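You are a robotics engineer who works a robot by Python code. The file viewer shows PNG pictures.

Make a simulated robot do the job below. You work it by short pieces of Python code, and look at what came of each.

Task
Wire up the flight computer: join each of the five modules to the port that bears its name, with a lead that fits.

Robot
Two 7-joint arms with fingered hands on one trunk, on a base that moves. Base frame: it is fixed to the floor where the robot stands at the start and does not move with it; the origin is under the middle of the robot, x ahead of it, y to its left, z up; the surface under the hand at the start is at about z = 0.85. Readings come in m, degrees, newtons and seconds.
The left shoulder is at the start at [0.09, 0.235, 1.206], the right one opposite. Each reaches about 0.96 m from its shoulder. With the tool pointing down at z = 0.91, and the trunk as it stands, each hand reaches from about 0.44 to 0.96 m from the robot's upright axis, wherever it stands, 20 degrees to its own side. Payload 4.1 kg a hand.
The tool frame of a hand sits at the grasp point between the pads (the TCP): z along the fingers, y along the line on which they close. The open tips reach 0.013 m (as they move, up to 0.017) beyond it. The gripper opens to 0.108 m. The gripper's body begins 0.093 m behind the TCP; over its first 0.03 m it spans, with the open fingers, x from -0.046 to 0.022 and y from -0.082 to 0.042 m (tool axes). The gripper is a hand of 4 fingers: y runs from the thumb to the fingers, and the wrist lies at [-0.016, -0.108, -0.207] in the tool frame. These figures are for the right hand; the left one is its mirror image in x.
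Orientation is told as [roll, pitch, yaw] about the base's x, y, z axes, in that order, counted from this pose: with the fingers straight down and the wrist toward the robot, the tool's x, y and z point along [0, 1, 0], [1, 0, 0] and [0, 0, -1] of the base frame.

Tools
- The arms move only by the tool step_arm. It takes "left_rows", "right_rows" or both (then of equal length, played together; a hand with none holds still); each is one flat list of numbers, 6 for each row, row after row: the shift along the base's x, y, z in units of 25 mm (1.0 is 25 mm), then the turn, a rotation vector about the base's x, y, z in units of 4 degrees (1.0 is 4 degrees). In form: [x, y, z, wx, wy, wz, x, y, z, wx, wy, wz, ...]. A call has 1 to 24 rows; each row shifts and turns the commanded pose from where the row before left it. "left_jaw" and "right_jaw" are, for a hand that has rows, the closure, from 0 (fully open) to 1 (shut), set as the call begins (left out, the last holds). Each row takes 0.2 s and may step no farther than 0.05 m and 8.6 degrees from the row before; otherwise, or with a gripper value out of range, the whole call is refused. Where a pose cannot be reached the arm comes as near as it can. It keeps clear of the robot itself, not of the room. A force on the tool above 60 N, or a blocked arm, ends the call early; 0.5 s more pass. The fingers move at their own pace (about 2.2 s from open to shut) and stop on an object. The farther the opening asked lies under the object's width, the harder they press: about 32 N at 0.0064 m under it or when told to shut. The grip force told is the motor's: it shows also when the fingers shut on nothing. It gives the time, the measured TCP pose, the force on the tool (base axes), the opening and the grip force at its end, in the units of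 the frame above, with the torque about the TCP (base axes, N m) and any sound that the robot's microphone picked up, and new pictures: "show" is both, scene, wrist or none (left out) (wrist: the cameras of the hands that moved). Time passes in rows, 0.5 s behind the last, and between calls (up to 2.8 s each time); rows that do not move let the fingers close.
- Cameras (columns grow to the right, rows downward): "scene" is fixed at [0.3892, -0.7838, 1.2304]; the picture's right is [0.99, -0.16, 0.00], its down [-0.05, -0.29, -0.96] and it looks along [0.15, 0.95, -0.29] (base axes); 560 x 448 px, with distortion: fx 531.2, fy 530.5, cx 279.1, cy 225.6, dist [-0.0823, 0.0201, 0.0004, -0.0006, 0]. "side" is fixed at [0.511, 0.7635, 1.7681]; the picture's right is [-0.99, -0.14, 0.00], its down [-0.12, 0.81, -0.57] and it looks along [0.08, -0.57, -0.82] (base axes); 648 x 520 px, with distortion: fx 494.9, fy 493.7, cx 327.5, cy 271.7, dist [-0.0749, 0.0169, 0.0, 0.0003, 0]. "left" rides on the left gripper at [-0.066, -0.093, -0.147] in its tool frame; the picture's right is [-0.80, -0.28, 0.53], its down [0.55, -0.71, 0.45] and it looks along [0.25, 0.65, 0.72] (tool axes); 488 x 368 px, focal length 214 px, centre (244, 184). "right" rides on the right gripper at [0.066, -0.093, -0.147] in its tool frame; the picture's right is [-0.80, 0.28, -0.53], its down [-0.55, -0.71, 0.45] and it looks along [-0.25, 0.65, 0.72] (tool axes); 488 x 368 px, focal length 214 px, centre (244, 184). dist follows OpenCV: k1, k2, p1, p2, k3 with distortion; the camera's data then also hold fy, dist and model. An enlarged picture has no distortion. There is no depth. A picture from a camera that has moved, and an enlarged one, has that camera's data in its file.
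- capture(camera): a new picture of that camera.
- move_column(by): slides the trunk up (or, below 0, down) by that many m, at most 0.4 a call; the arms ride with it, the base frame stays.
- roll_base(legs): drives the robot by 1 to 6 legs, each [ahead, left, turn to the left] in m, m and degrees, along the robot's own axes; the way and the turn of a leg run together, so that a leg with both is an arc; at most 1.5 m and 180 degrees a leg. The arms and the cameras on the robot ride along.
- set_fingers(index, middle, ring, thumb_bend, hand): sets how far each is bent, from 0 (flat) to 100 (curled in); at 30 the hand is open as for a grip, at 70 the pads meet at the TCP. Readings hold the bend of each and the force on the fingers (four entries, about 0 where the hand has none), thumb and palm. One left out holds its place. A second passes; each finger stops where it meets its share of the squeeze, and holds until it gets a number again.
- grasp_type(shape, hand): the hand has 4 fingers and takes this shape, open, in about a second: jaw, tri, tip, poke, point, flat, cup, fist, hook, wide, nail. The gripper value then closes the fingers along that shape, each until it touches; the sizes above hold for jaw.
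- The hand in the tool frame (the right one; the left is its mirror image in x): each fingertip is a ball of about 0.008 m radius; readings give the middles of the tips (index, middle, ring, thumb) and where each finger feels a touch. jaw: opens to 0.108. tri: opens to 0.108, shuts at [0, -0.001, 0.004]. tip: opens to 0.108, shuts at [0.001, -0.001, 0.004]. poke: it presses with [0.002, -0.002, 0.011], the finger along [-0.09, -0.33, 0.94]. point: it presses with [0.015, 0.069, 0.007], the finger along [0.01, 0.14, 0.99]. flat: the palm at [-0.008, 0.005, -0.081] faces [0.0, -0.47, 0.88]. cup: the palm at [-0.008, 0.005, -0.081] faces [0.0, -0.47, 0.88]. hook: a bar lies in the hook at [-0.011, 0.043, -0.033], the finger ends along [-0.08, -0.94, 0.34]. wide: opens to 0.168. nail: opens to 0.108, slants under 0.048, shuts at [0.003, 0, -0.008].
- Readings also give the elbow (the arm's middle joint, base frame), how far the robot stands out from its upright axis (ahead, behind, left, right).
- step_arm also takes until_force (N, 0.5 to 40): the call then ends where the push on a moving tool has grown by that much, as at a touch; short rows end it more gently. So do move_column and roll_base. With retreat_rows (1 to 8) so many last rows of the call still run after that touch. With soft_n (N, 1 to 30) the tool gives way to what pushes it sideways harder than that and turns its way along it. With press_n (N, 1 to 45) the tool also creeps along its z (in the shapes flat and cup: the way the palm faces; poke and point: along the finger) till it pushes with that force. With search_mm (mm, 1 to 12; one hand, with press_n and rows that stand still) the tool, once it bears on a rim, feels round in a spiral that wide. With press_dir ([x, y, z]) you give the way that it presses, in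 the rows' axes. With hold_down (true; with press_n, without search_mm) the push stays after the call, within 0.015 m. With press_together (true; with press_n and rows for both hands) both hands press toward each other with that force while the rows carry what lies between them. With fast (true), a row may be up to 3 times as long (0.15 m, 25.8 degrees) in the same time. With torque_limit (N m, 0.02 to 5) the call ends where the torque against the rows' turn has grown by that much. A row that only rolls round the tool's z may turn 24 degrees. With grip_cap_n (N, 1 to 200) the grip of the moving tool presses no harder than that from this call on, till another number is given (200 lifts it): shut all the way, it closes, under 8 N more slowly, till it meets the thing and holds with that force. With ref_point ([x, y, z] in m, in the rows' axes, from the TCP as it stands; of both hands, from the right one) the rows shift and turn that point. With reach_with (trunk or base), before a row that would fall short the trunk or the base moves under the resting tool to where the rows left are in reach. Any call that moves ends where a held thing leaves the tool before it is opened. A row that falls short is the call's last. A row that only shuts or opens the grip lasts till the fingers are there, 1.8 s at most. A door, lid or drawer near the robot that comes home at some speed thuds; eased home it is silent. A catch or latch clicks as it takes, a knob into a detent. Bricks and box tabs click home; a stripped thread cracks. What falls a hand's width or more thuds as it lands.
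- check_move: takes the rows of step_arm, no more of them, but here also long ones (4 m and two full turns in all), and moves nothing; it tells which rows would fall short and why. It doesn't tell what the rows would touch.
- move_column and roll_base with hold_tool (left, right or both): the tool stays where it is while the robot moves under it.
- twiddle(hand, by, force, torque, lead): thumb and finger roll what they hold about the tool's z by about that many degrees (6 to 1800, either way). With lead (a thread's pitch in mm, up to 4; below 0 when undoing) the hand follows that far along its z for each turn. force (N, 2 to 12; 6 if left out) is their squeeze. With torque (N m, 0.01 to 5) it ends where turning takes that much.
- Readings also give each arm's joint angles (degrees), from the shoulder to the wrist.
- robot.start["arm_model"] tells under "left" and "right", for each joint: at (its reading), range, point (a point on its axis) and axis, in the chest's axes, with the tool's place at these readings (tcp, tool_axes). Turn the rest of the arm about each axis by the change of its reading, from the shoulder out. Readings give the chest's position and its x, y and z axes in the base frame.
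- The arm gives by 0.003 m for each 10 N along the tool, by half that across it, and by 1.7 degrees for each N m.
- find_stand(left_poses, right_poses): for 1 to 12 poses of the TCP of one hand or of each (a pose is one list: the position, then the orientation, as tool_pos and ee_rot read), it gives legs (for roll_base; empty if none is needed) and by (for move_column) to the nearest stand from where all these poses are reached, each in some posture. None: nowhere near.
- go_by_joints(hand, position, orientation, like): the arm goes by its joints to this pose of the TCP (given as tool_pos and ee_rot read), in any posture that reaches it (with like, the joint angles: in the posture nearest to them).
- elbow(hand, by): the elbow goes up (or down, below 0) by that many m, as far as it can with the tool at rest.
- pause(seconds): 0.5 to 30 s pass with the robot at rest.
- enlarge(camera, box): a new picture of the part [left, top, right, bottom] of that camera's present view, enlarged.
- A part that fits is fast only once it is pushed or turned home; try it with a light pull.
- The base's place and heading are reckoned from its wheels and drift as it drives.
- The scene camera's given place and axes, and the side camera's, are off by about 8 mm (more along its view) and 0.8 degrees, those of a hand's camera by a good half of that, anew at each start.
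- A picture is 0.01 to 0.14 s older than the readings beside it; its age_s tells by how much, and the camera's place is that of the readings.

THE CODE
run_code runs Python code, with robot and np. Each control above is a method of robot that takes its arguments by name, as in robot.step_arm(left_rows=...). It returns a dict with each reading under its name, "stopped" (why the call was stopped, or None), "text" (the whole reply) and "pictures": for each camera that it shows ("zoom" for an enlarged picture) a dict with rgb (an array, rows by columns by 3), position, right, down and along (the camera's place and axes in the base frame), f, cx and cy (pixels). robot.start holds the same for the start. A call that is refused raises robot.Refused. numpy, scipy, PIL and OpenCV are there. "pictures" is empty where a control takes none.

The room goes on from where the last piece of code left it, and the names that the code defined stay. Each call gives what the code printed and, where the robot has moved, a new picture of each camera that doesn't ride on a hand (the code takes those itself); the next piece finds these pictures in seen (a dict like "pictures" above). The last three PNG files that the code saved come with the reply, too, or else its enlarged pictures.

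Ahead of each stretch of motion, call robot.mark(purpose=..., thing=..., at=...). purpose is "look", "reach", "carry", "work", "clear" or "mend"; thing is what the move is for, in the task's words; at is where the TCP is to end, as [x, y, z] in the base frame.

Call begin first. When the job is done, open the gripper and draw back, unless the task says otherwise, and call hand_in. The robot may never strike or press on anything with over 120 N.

Request:
begin()

```text
The code runs in /workdir/runs/start0.
clock: 0.0
left_tool_pos: [0.4258, 0.2383, 1.1688]
left_ee_rot: [0.0, 0.1, -0.1]
left_contact_force: [0.3, 0.5, -0.9]
left_wrist_torque: [0.0, 0.03, 0.02]
left_width: 0.1074
left_finger_force: 0.1
left_shape: jaw
left_bend: [30.0, 30.0, 30.0, 30.0]
left_finger forces: [0.0, 0.0, 0.0, 0.0, 0.1, 0.1]
left_fingertips: [[-0.0088, 0.0607, 0.004], [0.0104, 0.061, 0.0045], [0.0278, 0.0619, 0.0002], [0.0066, -0.0605, 0.0021]]
left_joint angles: [66.8, 76.0, -19.2, 133.3, -94.1, 106.2, -113.1]
left_elbow: [0.2912, 0.5592, 1.2506]
right_tool_pos: [0.5787, -0.1639, 1.1282]
right_ee_rot: [0.1, 0.0, 0.1]
right_contact_force: [-0.4, 0.3, 0.1]
right_wrist_torque: [0.02, -0.01, -0.02]
right_width: 0.1076
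right_finger_force: 0.1
right_shape: jaw
right_bend: [30.0, 30.0, 30.0, 30.0]
right_finger forces: [0.1, 0.0, 0.0, 0.1, 0.0, 0.0]
right_fingertips: [[0.0085, 0.061, 0.0037], [-0.01, 0.0615, 0.0036], [-0.0274, 0.0613, -0.0005], [-0.0072, -0.0608, 0.002]]
right_joint angles: [72.8, 58.4, -37.3, 112.6, -114.6, 100.3, -120.9]
right_elbow: [0.3848, -0.4826, 1.2181]
trunk travel left (down, up): [-0.7, 0.24]
robot x, y, heading: [-0.0045, -0.0031, -0.0]
stands out: [0.661, 0.289, 0.636, 0.56]
chest position: [0.0048, 0.0001, 1.1937]
chest axes: [[1.0, 0.0, -0.0037], [0.0, 1.0, -0.0004], [0.0037, 0.0004, 1.0]]
at 0 s; pictures: scene, side
```

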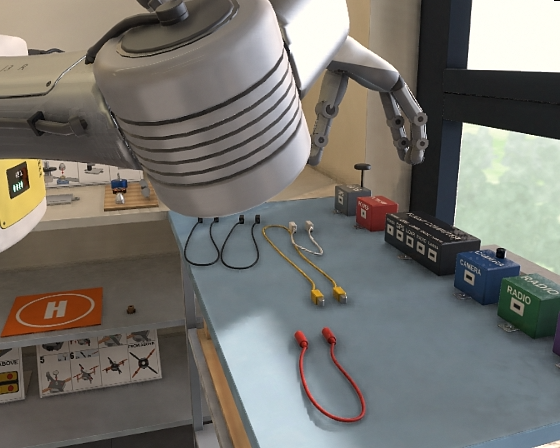

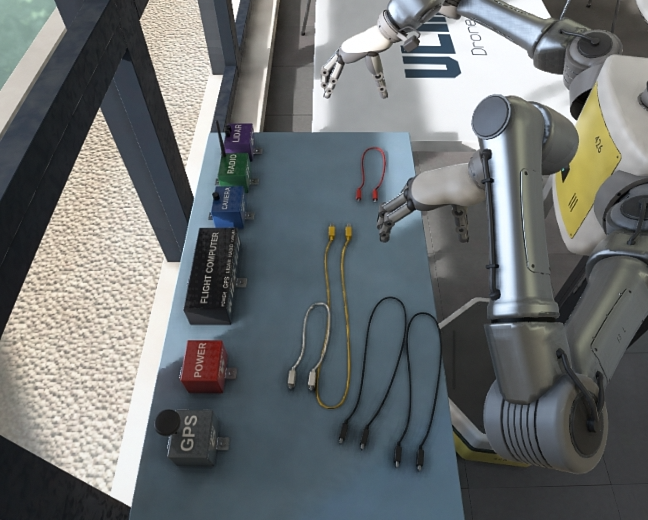

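```python
from PIL import Image
import cv2, os, json
print(robot.start.keys())
def save(p,name,scale=1):
    im=Image.fromarray(np.asarray(p['rgb']).astype(np.uint8))
    if scale!=1: im=im.resize((int(im.width*scale),int(im.height*scale)),Image.LANCZOS)
    im.save(name)
for k,p in robot.start['pictures'].items():
    print(k,{a:b for a,b in p.items() if a!='rgb'})
L0=robot.capture(camera='left'); R0=robot.capture(camera='right')
print(L0['text'])
save(L0['pictures']['left'],'l0.png',2); save(R0['pictures']['right'],'r0.png',2)
z=robot.enlarge(camera='scene',box=[320,150,560,370])
print({a:b for a,b in z['pictures']['zoom'].items() if a!='rgb'}, z['pictures']['zoom']['rgb'].shape)
save(z['pictures']['zoom'],'z0.png')
print(robot.start['arm_model'])
```

```text
dict_keys(['stopped', 'text', 'clock', 'left_tool_pos', 'left_ee_rot', 'left_contact_force', 'left_wrist_torque', 'left_width', 'left_finger_force', 'left_shape', 'left_bend', 'left_finger forces', 'left_fingertips', 'left_joint angles', 'left_elbow', 'right_tool_pos', 'right_ee_rot', 'right_contact_force', 'right_wrist_torque', 'right_width', 'right_finger_force', 'right_shape', 'right_bend', 'right_finger forces', 'right_fingertips', 'right_joint angles', 'right_elbow', 'trunk travel left (down, up)', 'robot x, y, heading', 'stands out', 'chest position', 'chest axes', 'pictures', 'arm_model'])
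scene {'position': array([ 0.3892, -0.7838,  1.2304]), 'right': array([ 0.9877, -0.1566,  0.    ]), 'down': array([-0.0454, -0.2863, -0.9571]), 'along': array([ 0.1499,  0.9453, -0.2898]), 'f': 531.2, 'cx': 279.1, 'cy': 225.6, 'fy': 530.5, 'dist': array([-0.0823,  0.0201,  0.0004, -0.0006,  0.    ]), 'model': 'radial', 'age_s': 0.107}
right {'position': array([ 0.4862, -0.0991,  1.2748]), 'right': array([ 0.2845, -0.7985,  0.5306]), 'down': array([-0.707 , -0.5486, -0.4463]), 'along': array([ 0.6474, -0.2481, -0.7206]), 'f': 213.7, 'cx': 244.0, 'cy': 184.0, 'age_s': 0.028}
left {'position': array([0.3335, 0.1726, 1.3172]), 'right': array([-0.2832, -0.7972, -0.5331]), 'down': array([-0.7057,  0.5496, -0.4471]), 'along': array([ 0.6494,  0.2497, -0.7183]), 'f': 213.7, 'cx': 244.0, 'cy': 184.0, 'age_s': 0.035}
side {'position': array([0.511 , 0.7635, 1.7681]), 'right': array([-0.9899, -0.1416,  0.    ]), 'down': array([-0.116 ,  0.8108, -0.5736]), 'along': array([ 0.0812, -0.5679, -0.8191]), 'f': 494.9, 'cx': 327.5, 'cy': 271.7, 'fy': 493.7, 'dist': array([-0.0749,  0.0169,  0.    ,  0.0003,  0.    ]), 'model': 'radial', 'age_s': 0.058}
taken
{'position': array([ 0.3892, -0.7838,  1.2304]), 'right': array([ 0.9877, -0.1566,  0.    ]), 'down': array([-0.0454, -0.2863, -0.9571]), 'along': array([ 0.1499,  0.9453, -0.2898]), 'f': 1045.1, 'cx': -20.0, 'cy': 152.8, 'age_s': 0.107} (445, 560, 3)
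{'left': {'at': [66.82, 75.98, -19.15, 133.32, -94.07, 106.25, -113.11], 'range': [[-66.0, 170.0], [-23.0, 147.0], [-147.0, 147.0], [2.0, 144.0], [-164.0, 164.0], [-115.0, 115.0], [-172.0, 172.0]], 'point': [[0.0655, 0.1652, 0.0006], [0.0855, 0.2349, 0.0133], [0.1402, 0.3357, 0.0202], [0.2875, 0.5586, 0.0576], [0.3257, 0.4771, 0.1212], [0.3072, 0.2533, 0.186], [0.3406, 0.2533, 0.1423]], 'axis': [[0.0011, -0.9552, -0.2959], [0.3903, -0.272, 0.8796], [-0.4761, -0.8774, -0.06], [0.6164, -0.2842, -0.7344], [-0.1297, 0.8832, -0.4507], [0.7309, 0.3923, 0.5584], [-0.607, -0.0004, 0.7947]], 'slides': [False, False, False, False, False, False, False], 'tcp': [0.4168, 0.2372, -0.0203], 'tool_axes': [[-0.0001, 1.0, 0.0004], [1.0, 0.0001, 0.0065], [0.0065, 0.0004, -1.0]]}, 'right': {'at': [72.84, 58.44, -37.35, 112.56, -114.59, 100.34, -120.89], 'range': [[-66.0, 170.0], [-23.0, 147.0], [-147.0, 147.0], [2.0, 144.0], [-164.0, 164.0], [-115.0, 115.0], [-172.0, 172.0]], 'point': [[0.0655, -0.1661, 0.0005], [0.0863, -0.2352, 0.0152], [0.1688, -0.315, 0.0135], [0.3807, -0.4817, 0.0248], [0.44, -0.4052, 0.0776], [0.4611, -0.1823, 0.1446], [0.4944, -0.1822, 0.1009]], 'axis': [[-0.0011, -0.9554, 0.2952], [-0.2916, -0.282, -0.914], [0.7184, -0.6954, -0.0146], [-0.3252, -0.3543, 0.8768], [0.2922, 0.8441, 0.4495], [-0.6824, 0.5134, -0.5203], [0.6067, 0.0008, -0.795]], 'slides': [False, False, False, False, False, False, False], 'tcp': [0.5706, -0.1659, -0.0616], 'tool_axes': [[-0.0005, 1.0, 0.0006], [1.0, 0.0005, 0.0061], [0.0061, 0.0006, -1.0]]}}
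at 0 s; pictures: l0.png, r0.png, z0.png
```

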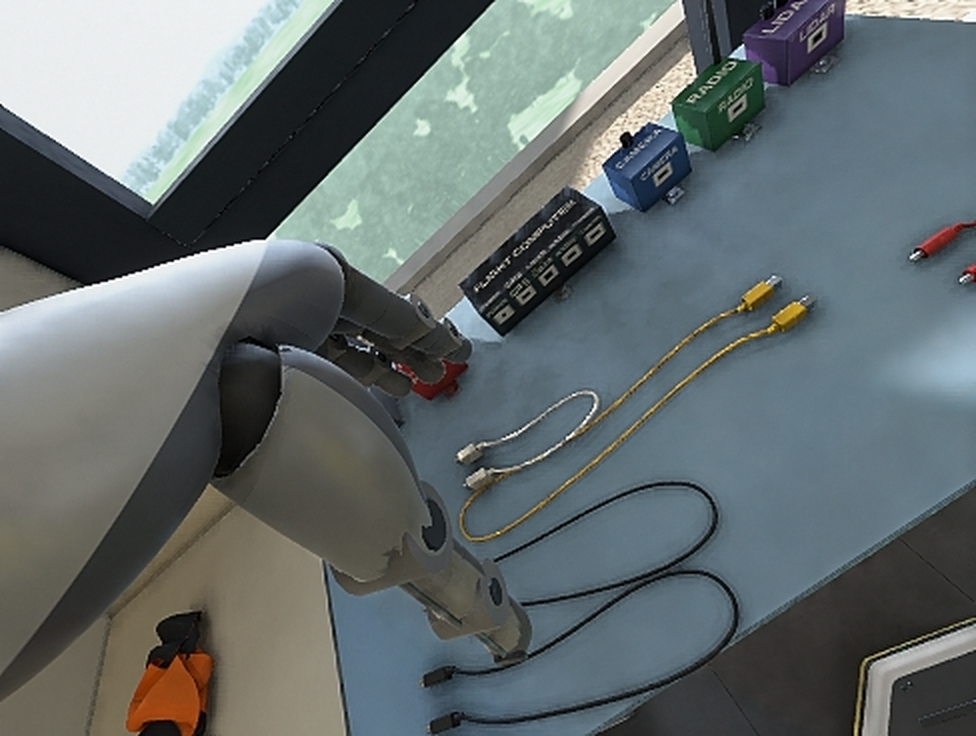

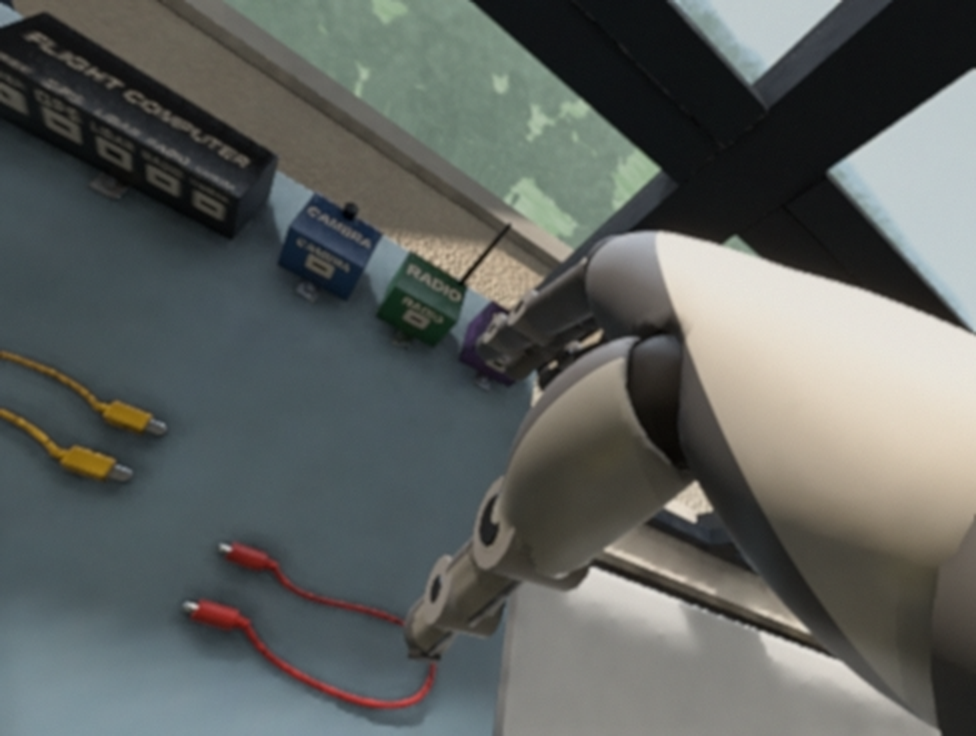

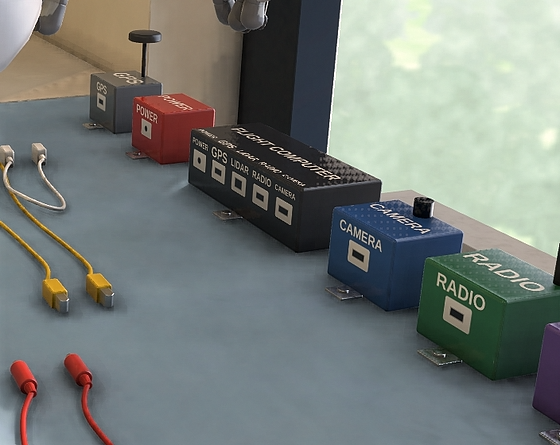

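```python
def zoom(cam,box,name=None,scale=1):
    z=robot.enlarge(camera=cam,box=[int(b) for b in box])['pictures']['zoom']
    if name: save(z,name,scale)
    return z
Z={}
Z['s_fc']=zoom('scene',[380,200,470,272],'a.png',2)
Z['s_cam']=zoom('scene',[450,250,560,338],'b.png',2)
Z['s_pw']=zoom('scene',[320,170,410,242],'c.png',2)
```

```text
at 0 s; pictures: a.png, b.png, c.png
```

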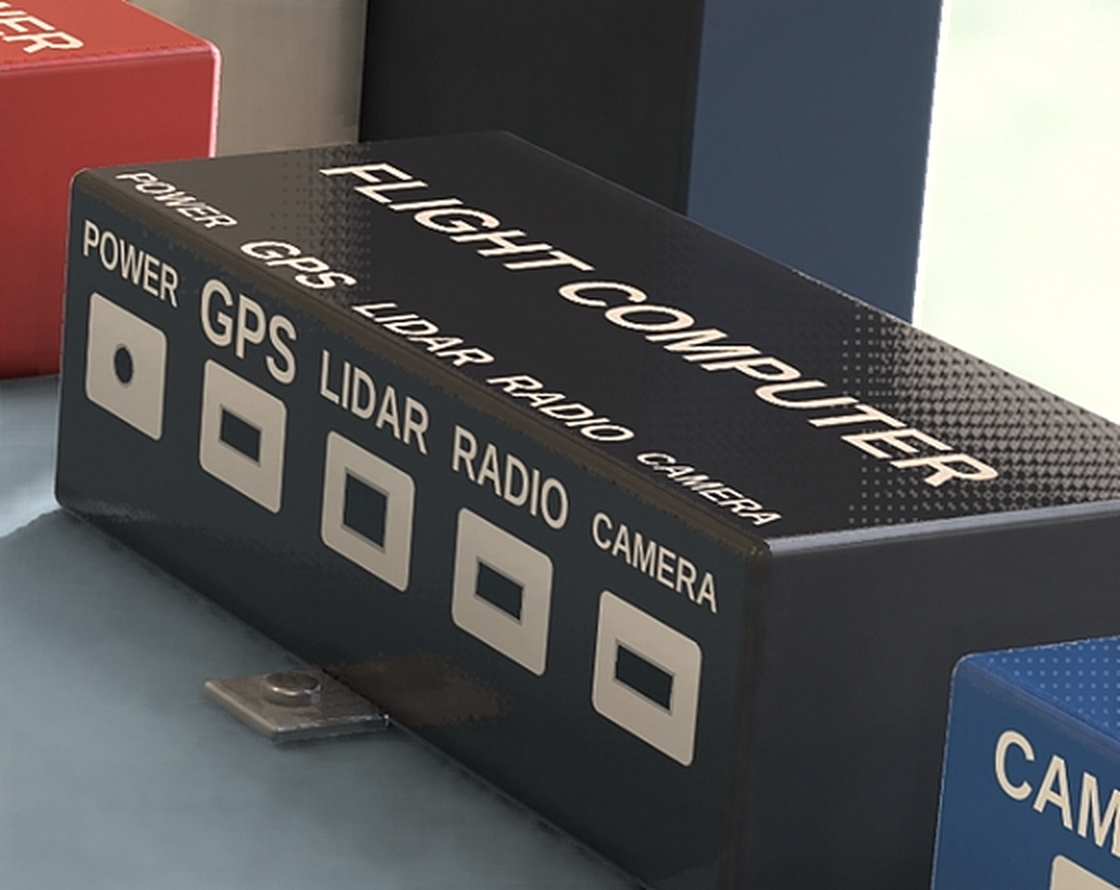

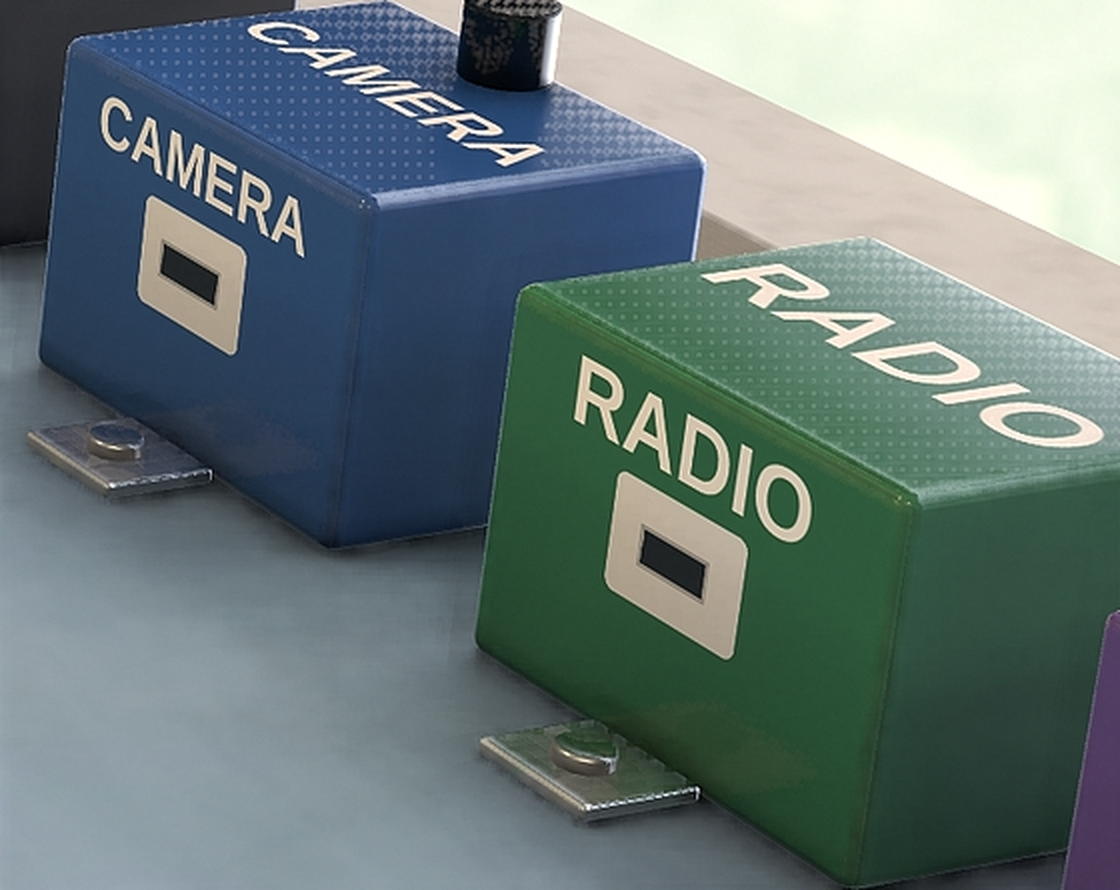

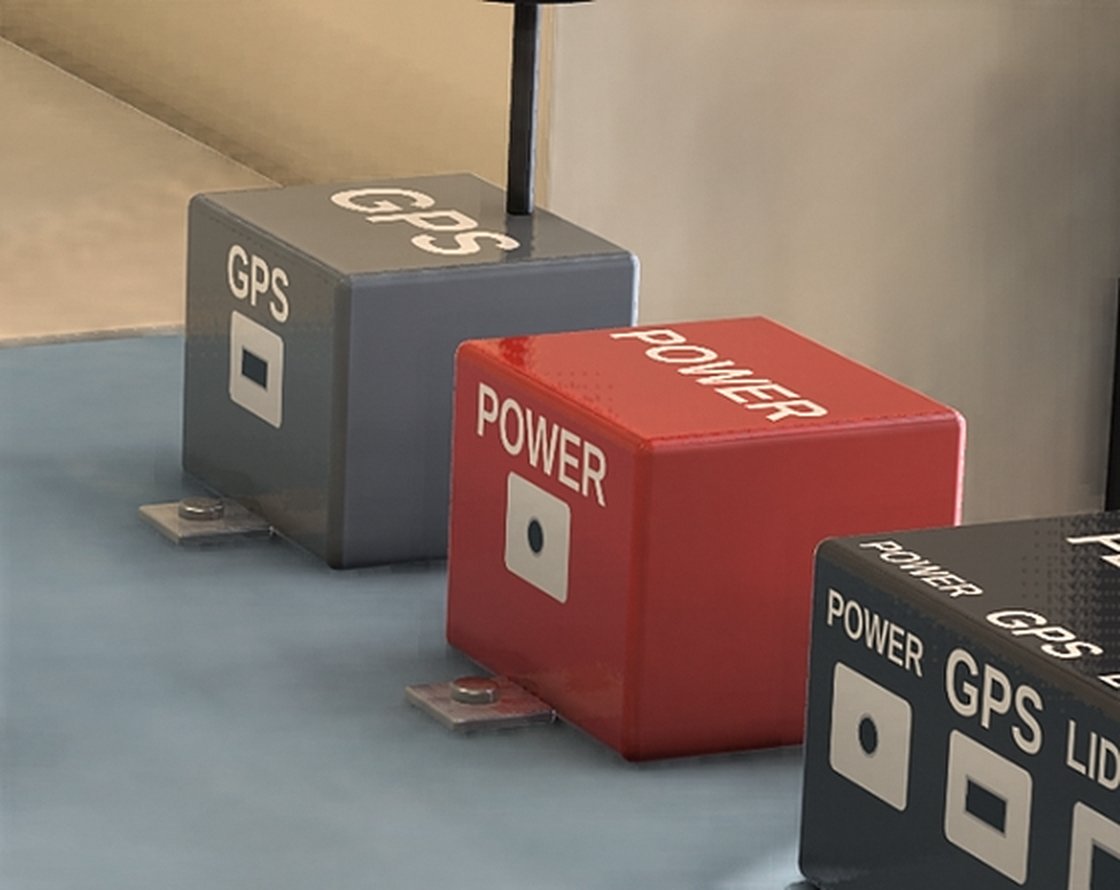

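```python
Z['l_fc']=zoom('left',[230,95,320,170],'a.png',2)
Z['l_cam']=zoom('left',[295,25,395,110],'b.png',2)
Z['l_lid']=zoom('left',[360,0,440,60],'c.png',2)
```

```text
at 0 s; pictures: a.png, b.png, c.png
```

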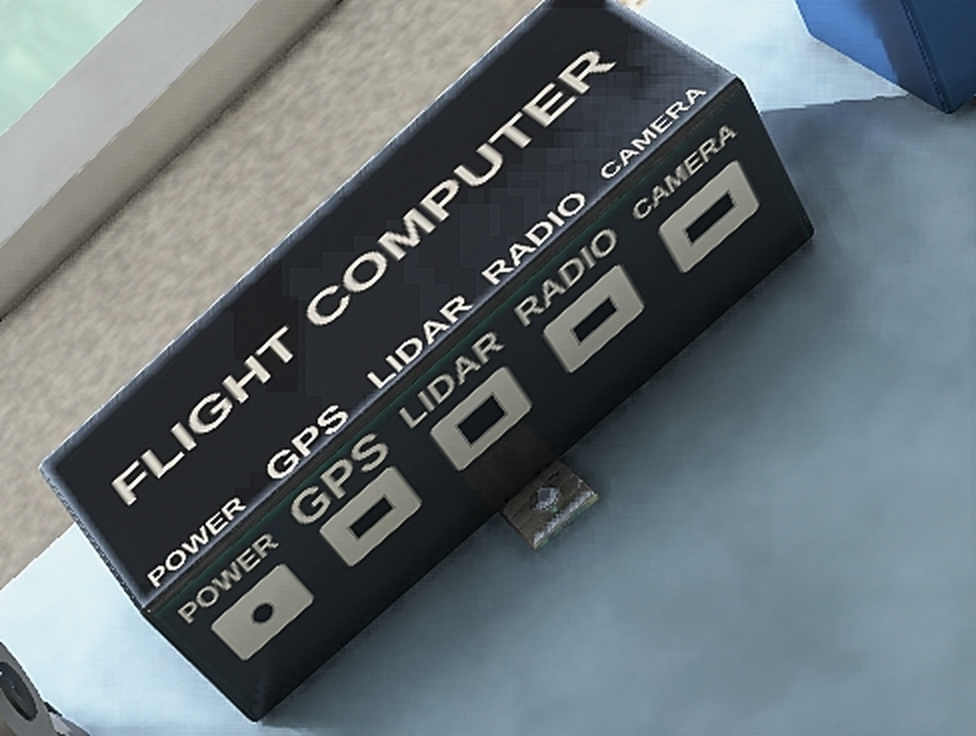

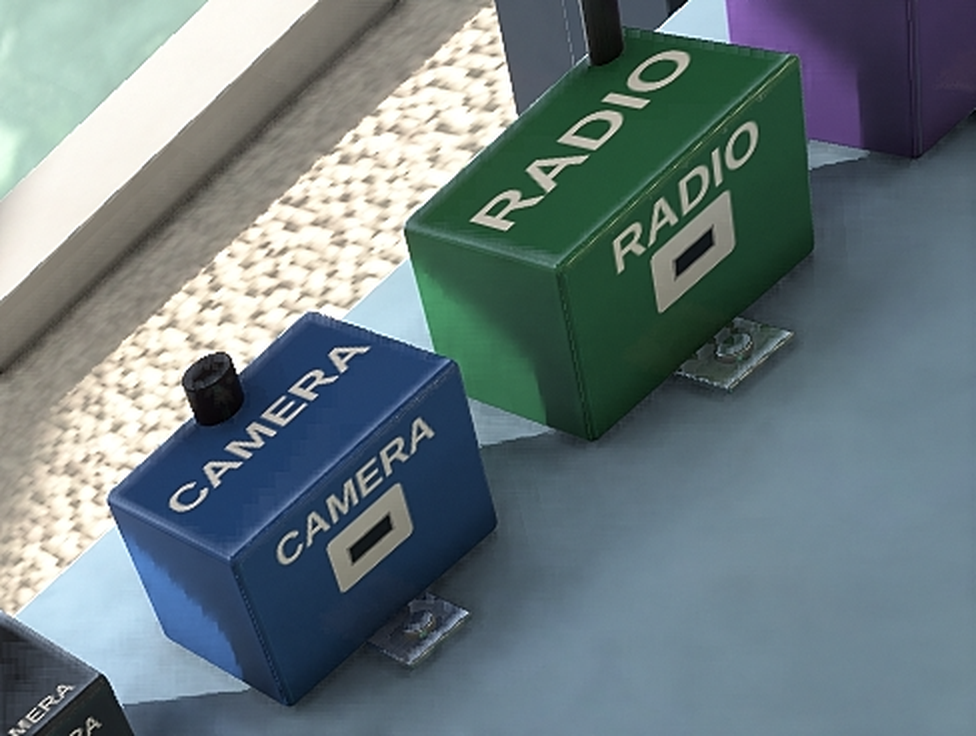

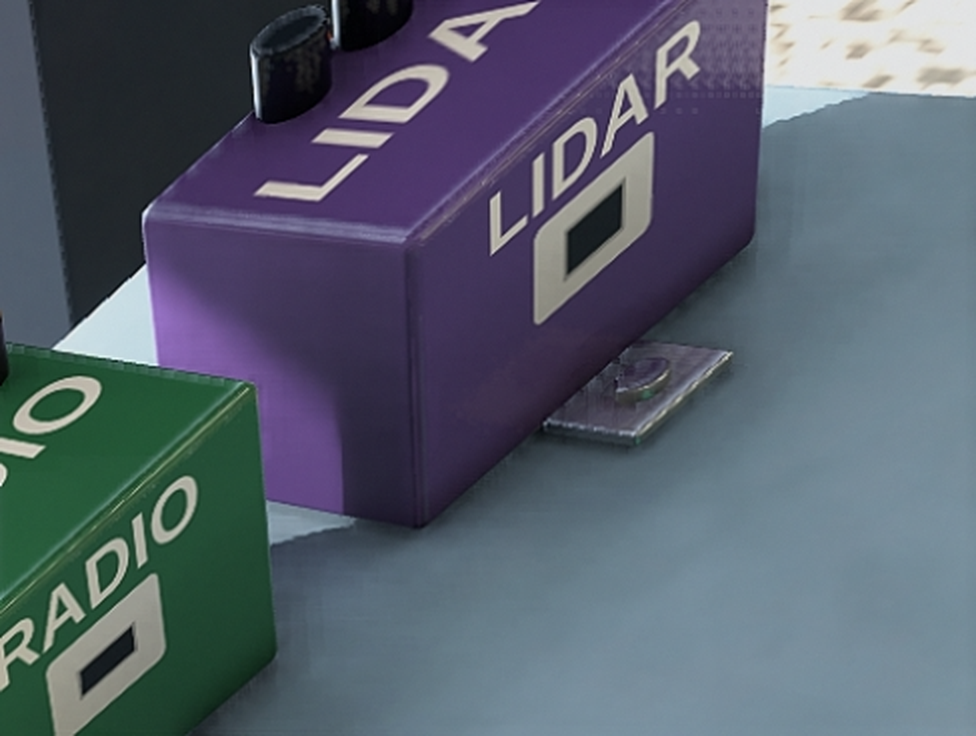

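```python
Z['d_blk']=zoom('side',[325,400,435,488],'a.png',1.6)
Z['d_wh']=zoom('side',[265,340,365,420],'b.png',1.6)
Z['d_yr']=zoom('side',[305,165,405,245],'c.png',1.6)
```

```text
at 0 s; pictures: a.png, b.png, c.png
```

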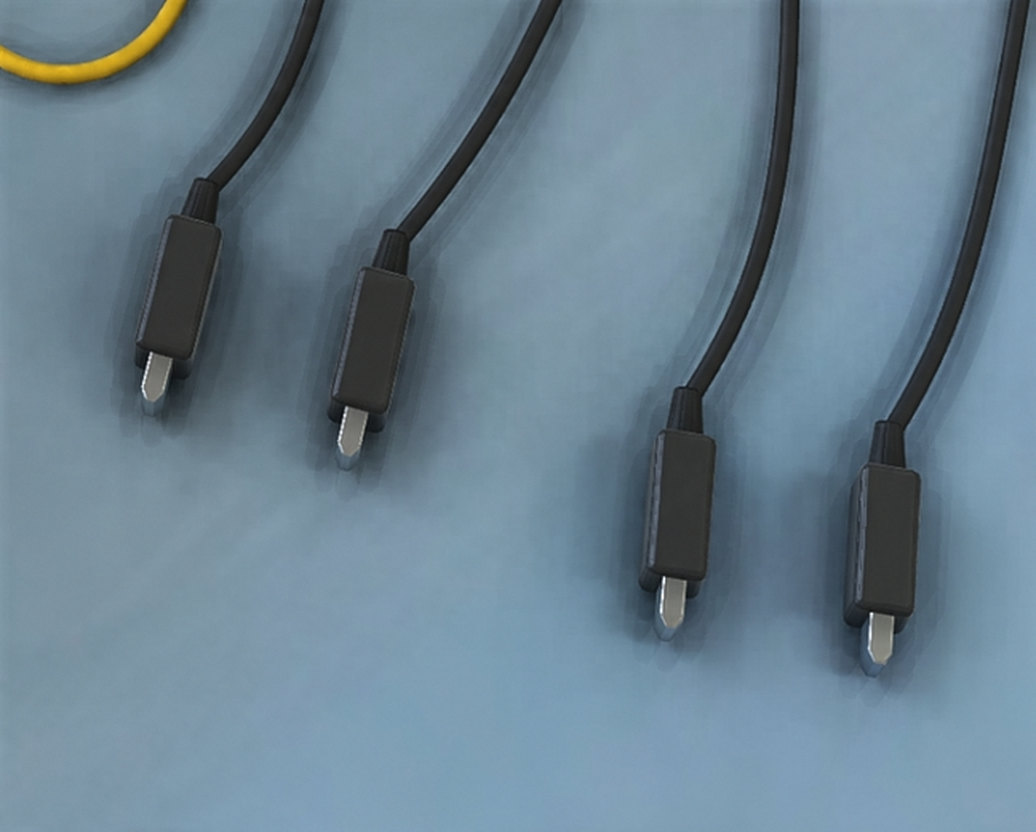

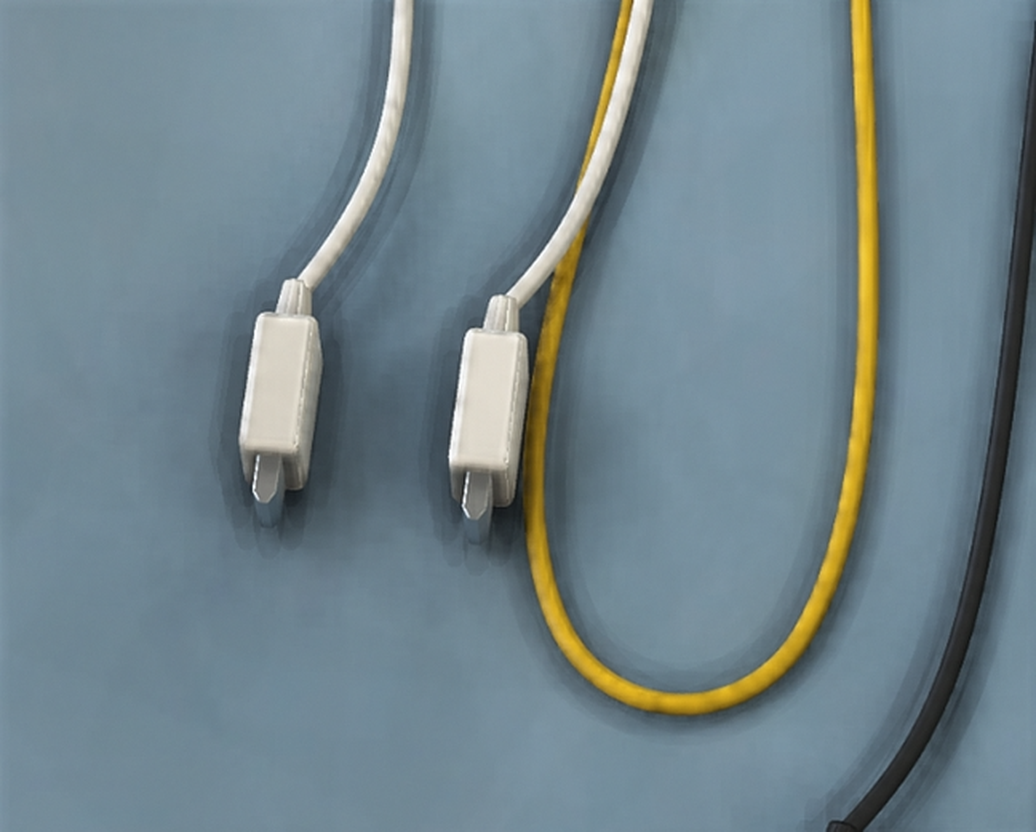

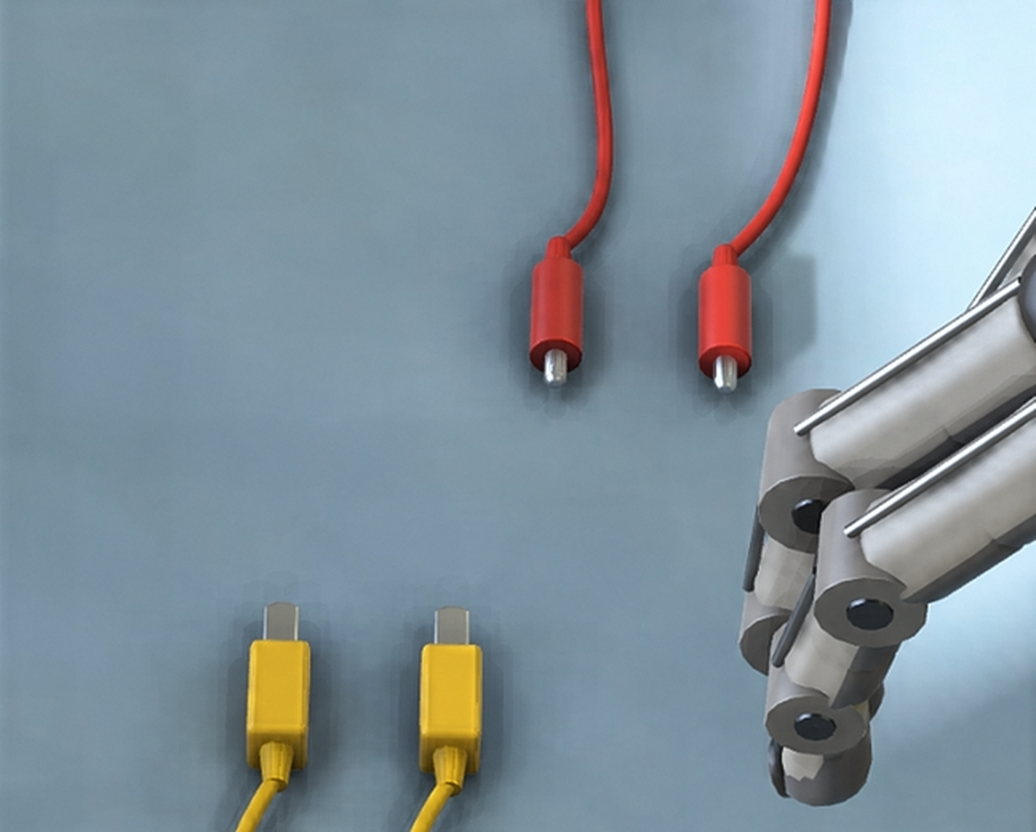

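```python
Z['s_yel']=zoom('scene',[295,268,365,324],'a.png',2)
Z['s_wh']=zoom('scene',[265,205,335,261],'b.png',2)
Z['s_blk']=zoom('scene',[190,195,270,259],'c.png',2)
```

```text
at 0 s; pictures: a.png, b.png, c.png
```

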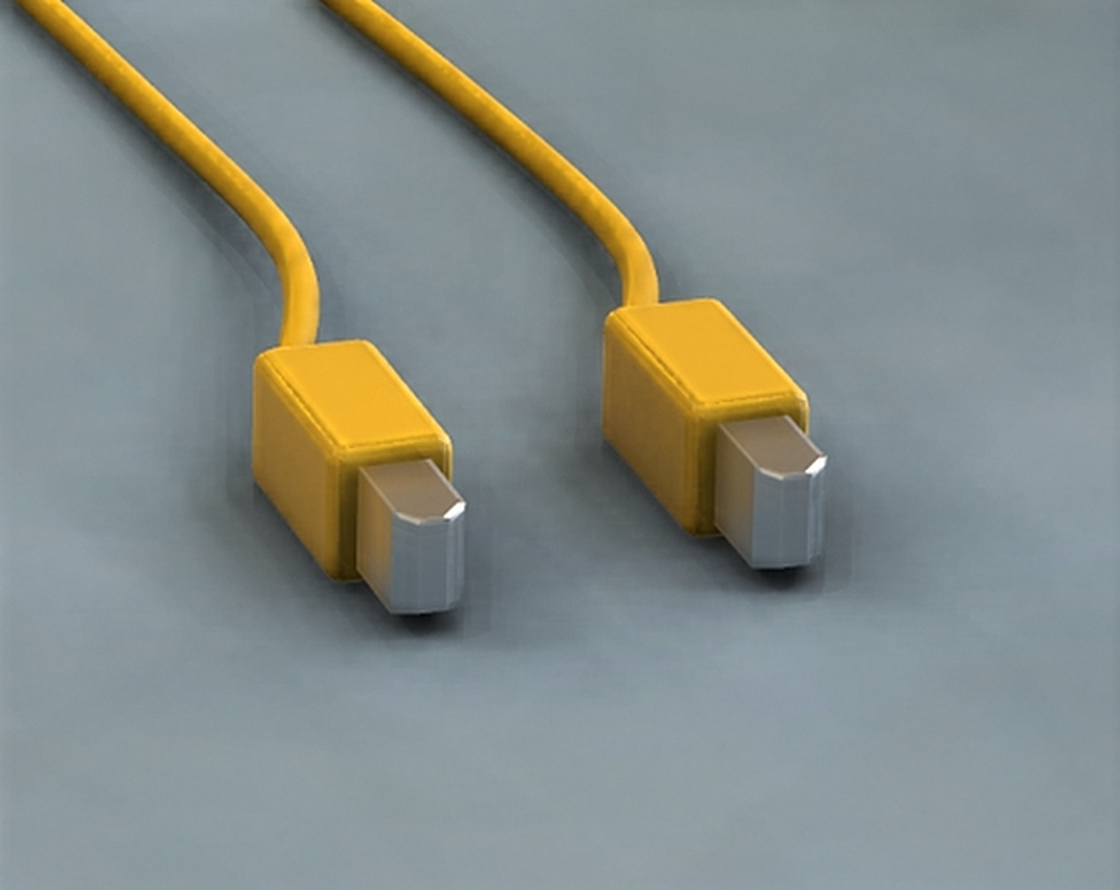

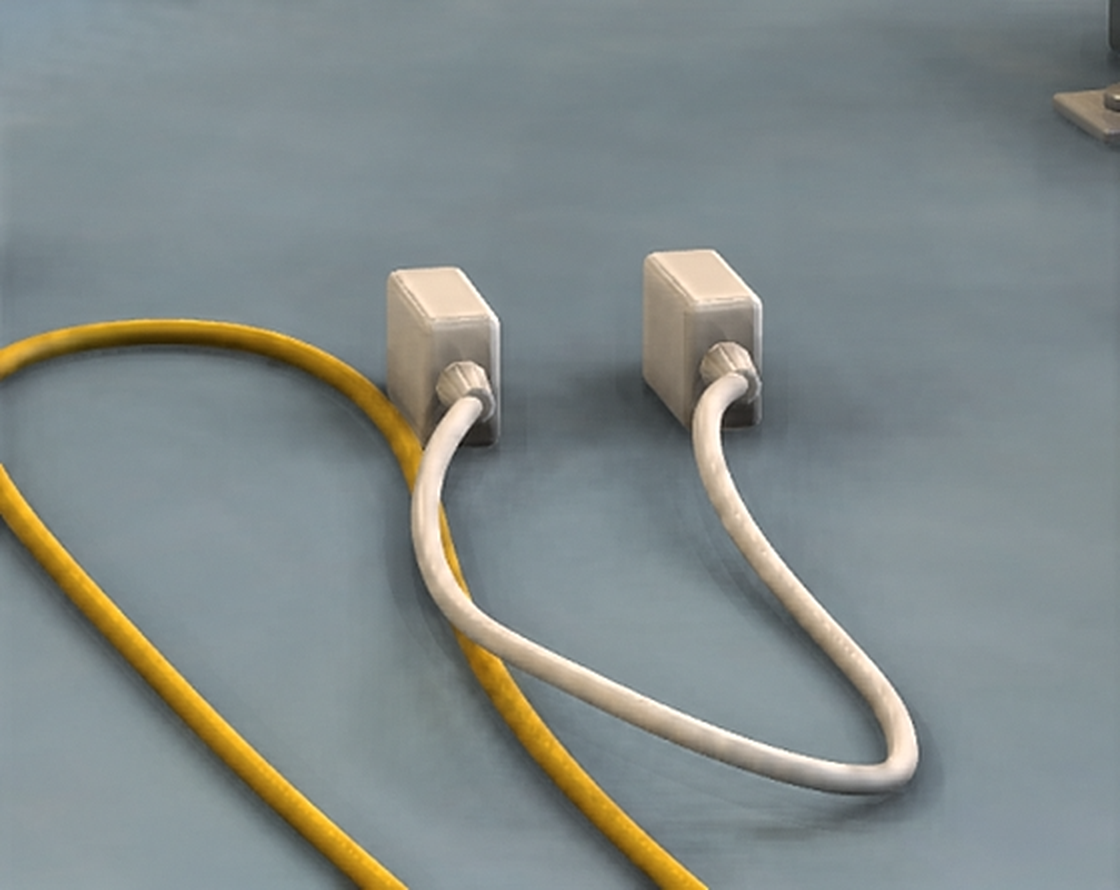

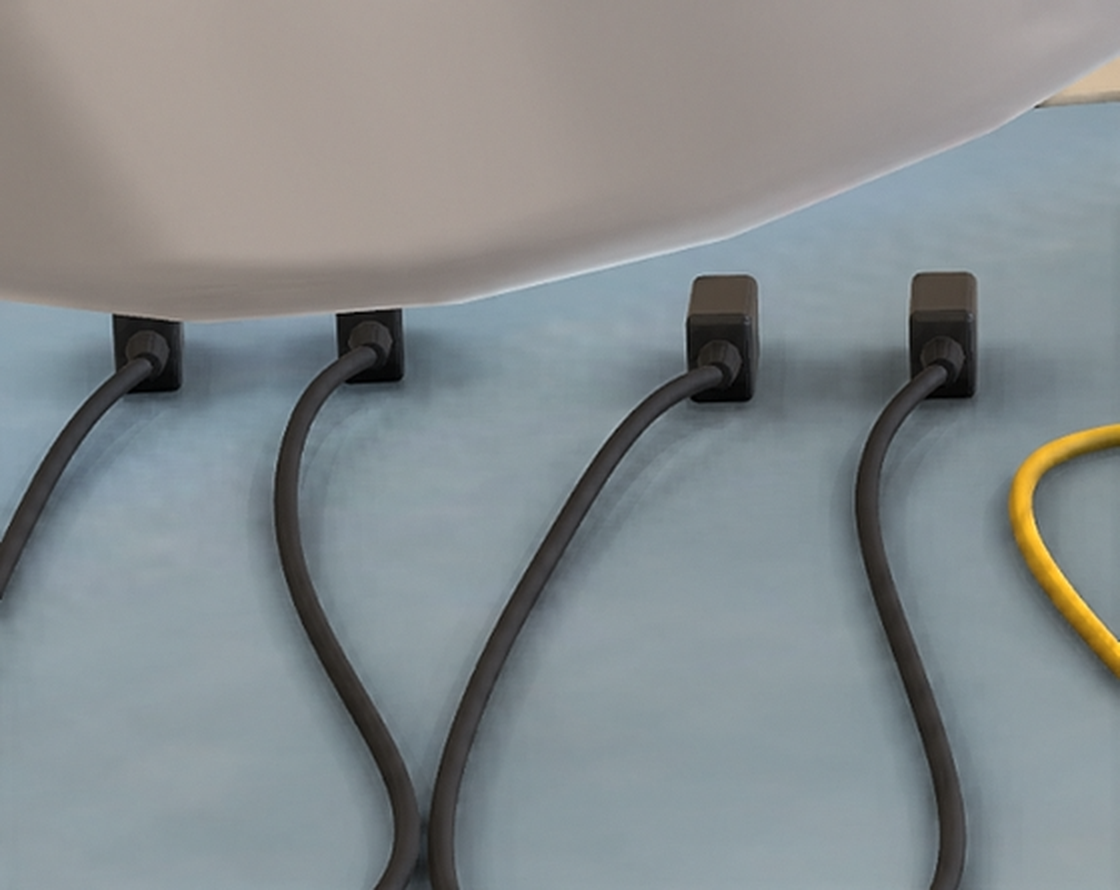

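```python
Z['l_wh']=zoom('left',[215,205,275,255],'a.png',2)
Z['l_yel']=zoom('left',[360,125,420,175],'b.png',2)
Z['l_blk']=zoom('left',[195,320,258,368],'c.png',2)
```

```text
at 0 s; pictures: a.png, b.png, c.png
```

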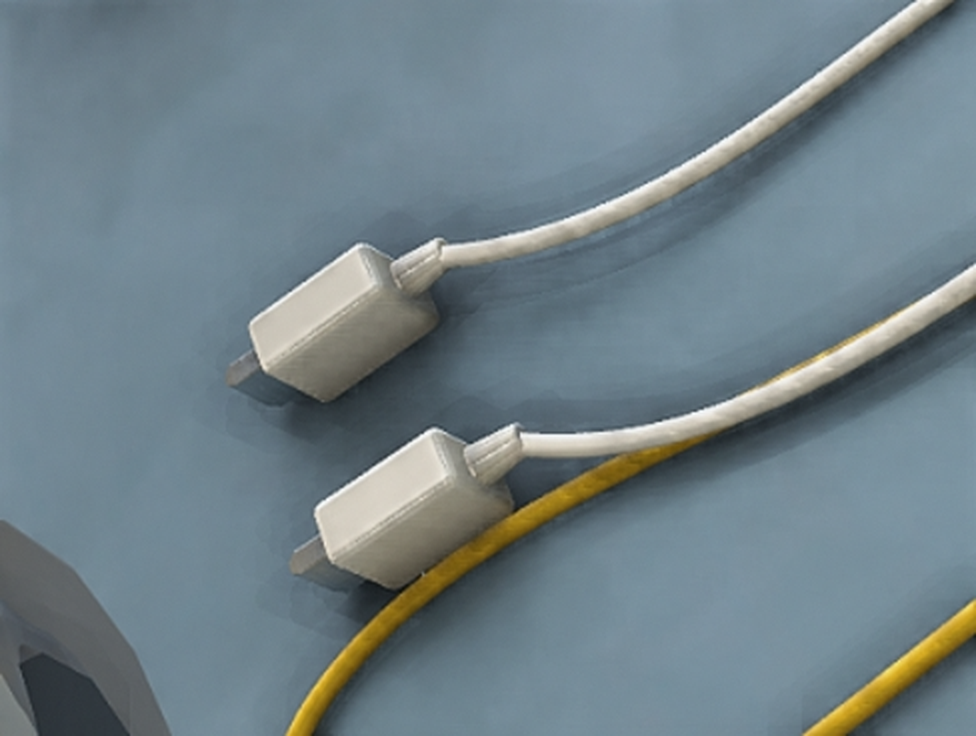

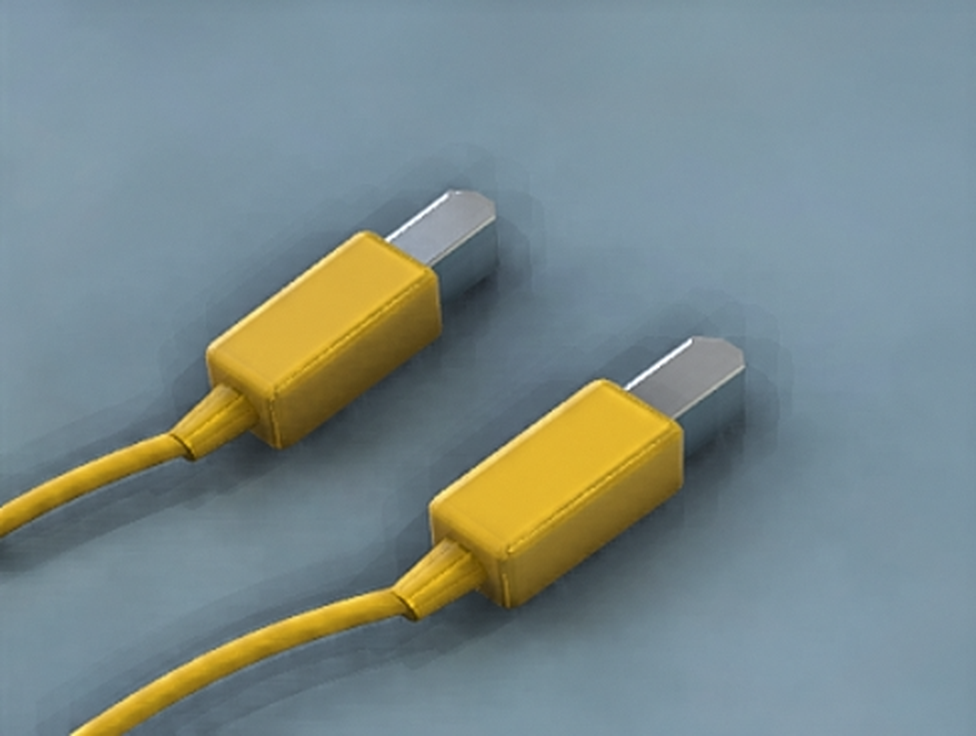

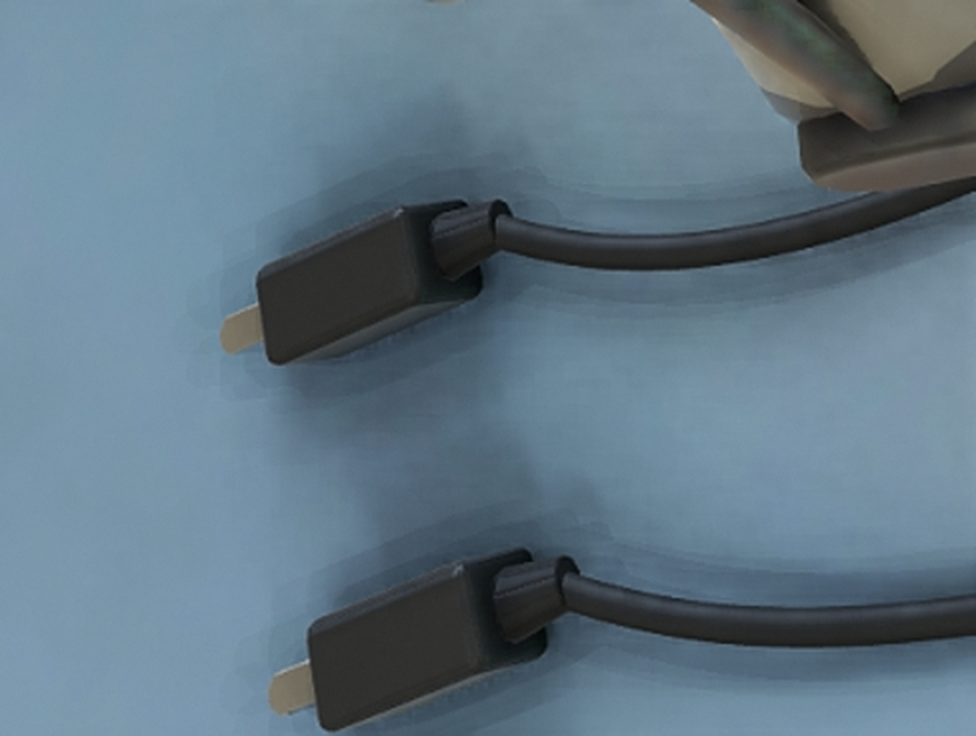

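```python
Z['r_fc']=zoom('right',[0,0,145,125],'a.png',2)
Z['r_cam']=zoom('right',[130,90,270,200],'b.png',2)
Z['d_fc']=zoom('side',[160,215,300,335],'c.png',1.6)
```

```text
at 0 s; pictures: a.png, b.png, c.png
```

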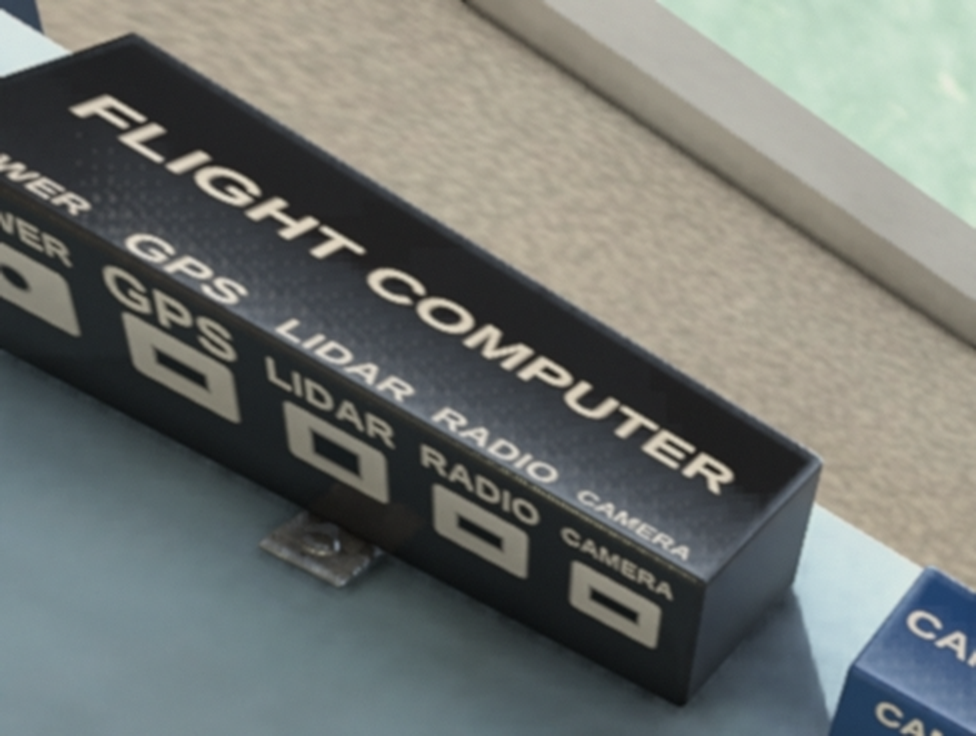

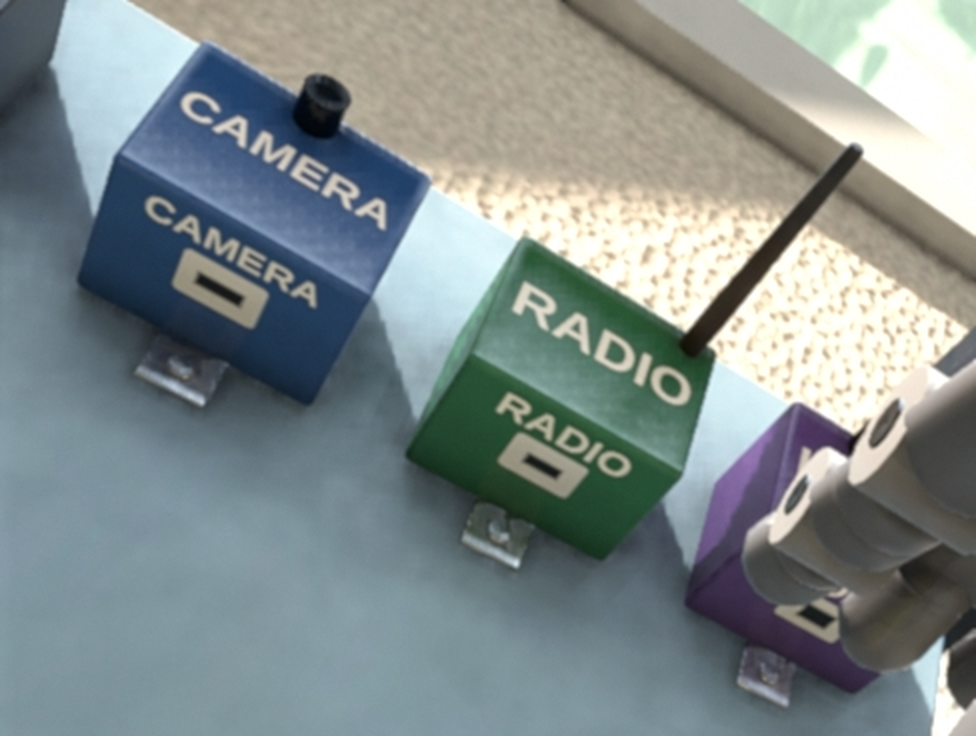

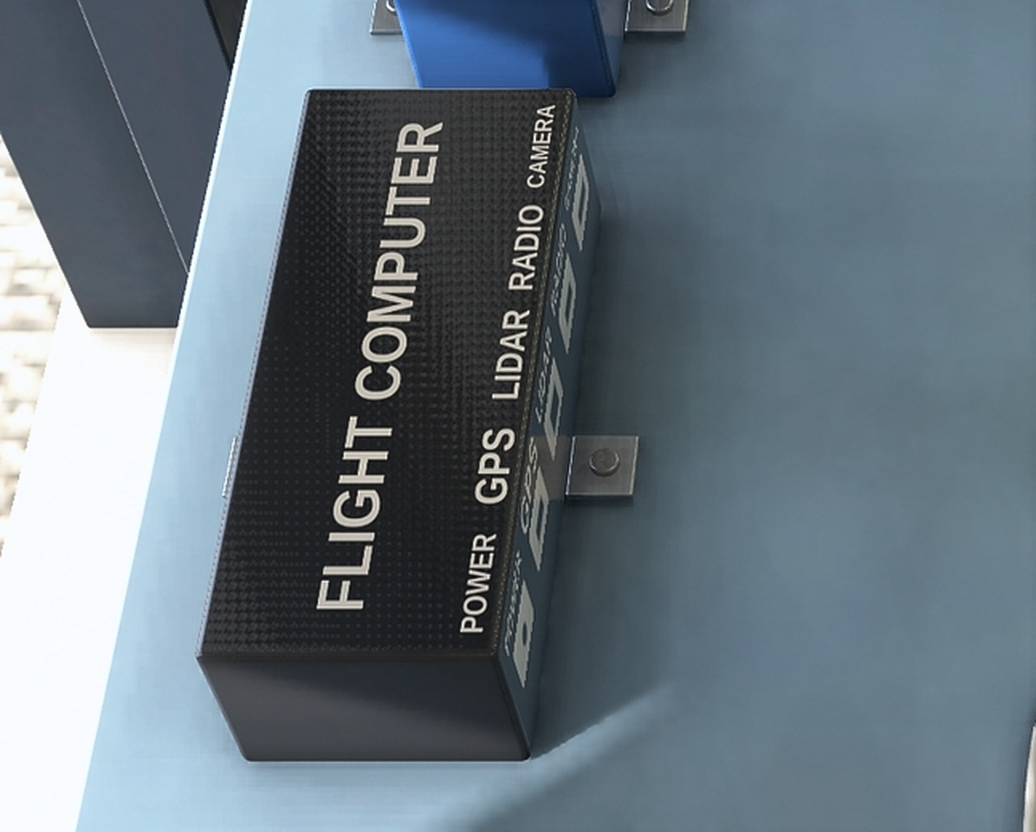

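```python
Z['d_gps']=zoom('side',[130,330,310,475],'a.png',1.6)
Z['d_cam']=zoom('side',[180,115,320,235],'b.png',1.6)
Z['s_red']=zoom('scene',[280,310,350,366],'c.png',2)
```

```text
at 0 s; pictures: a.png, b.png, c.png
```

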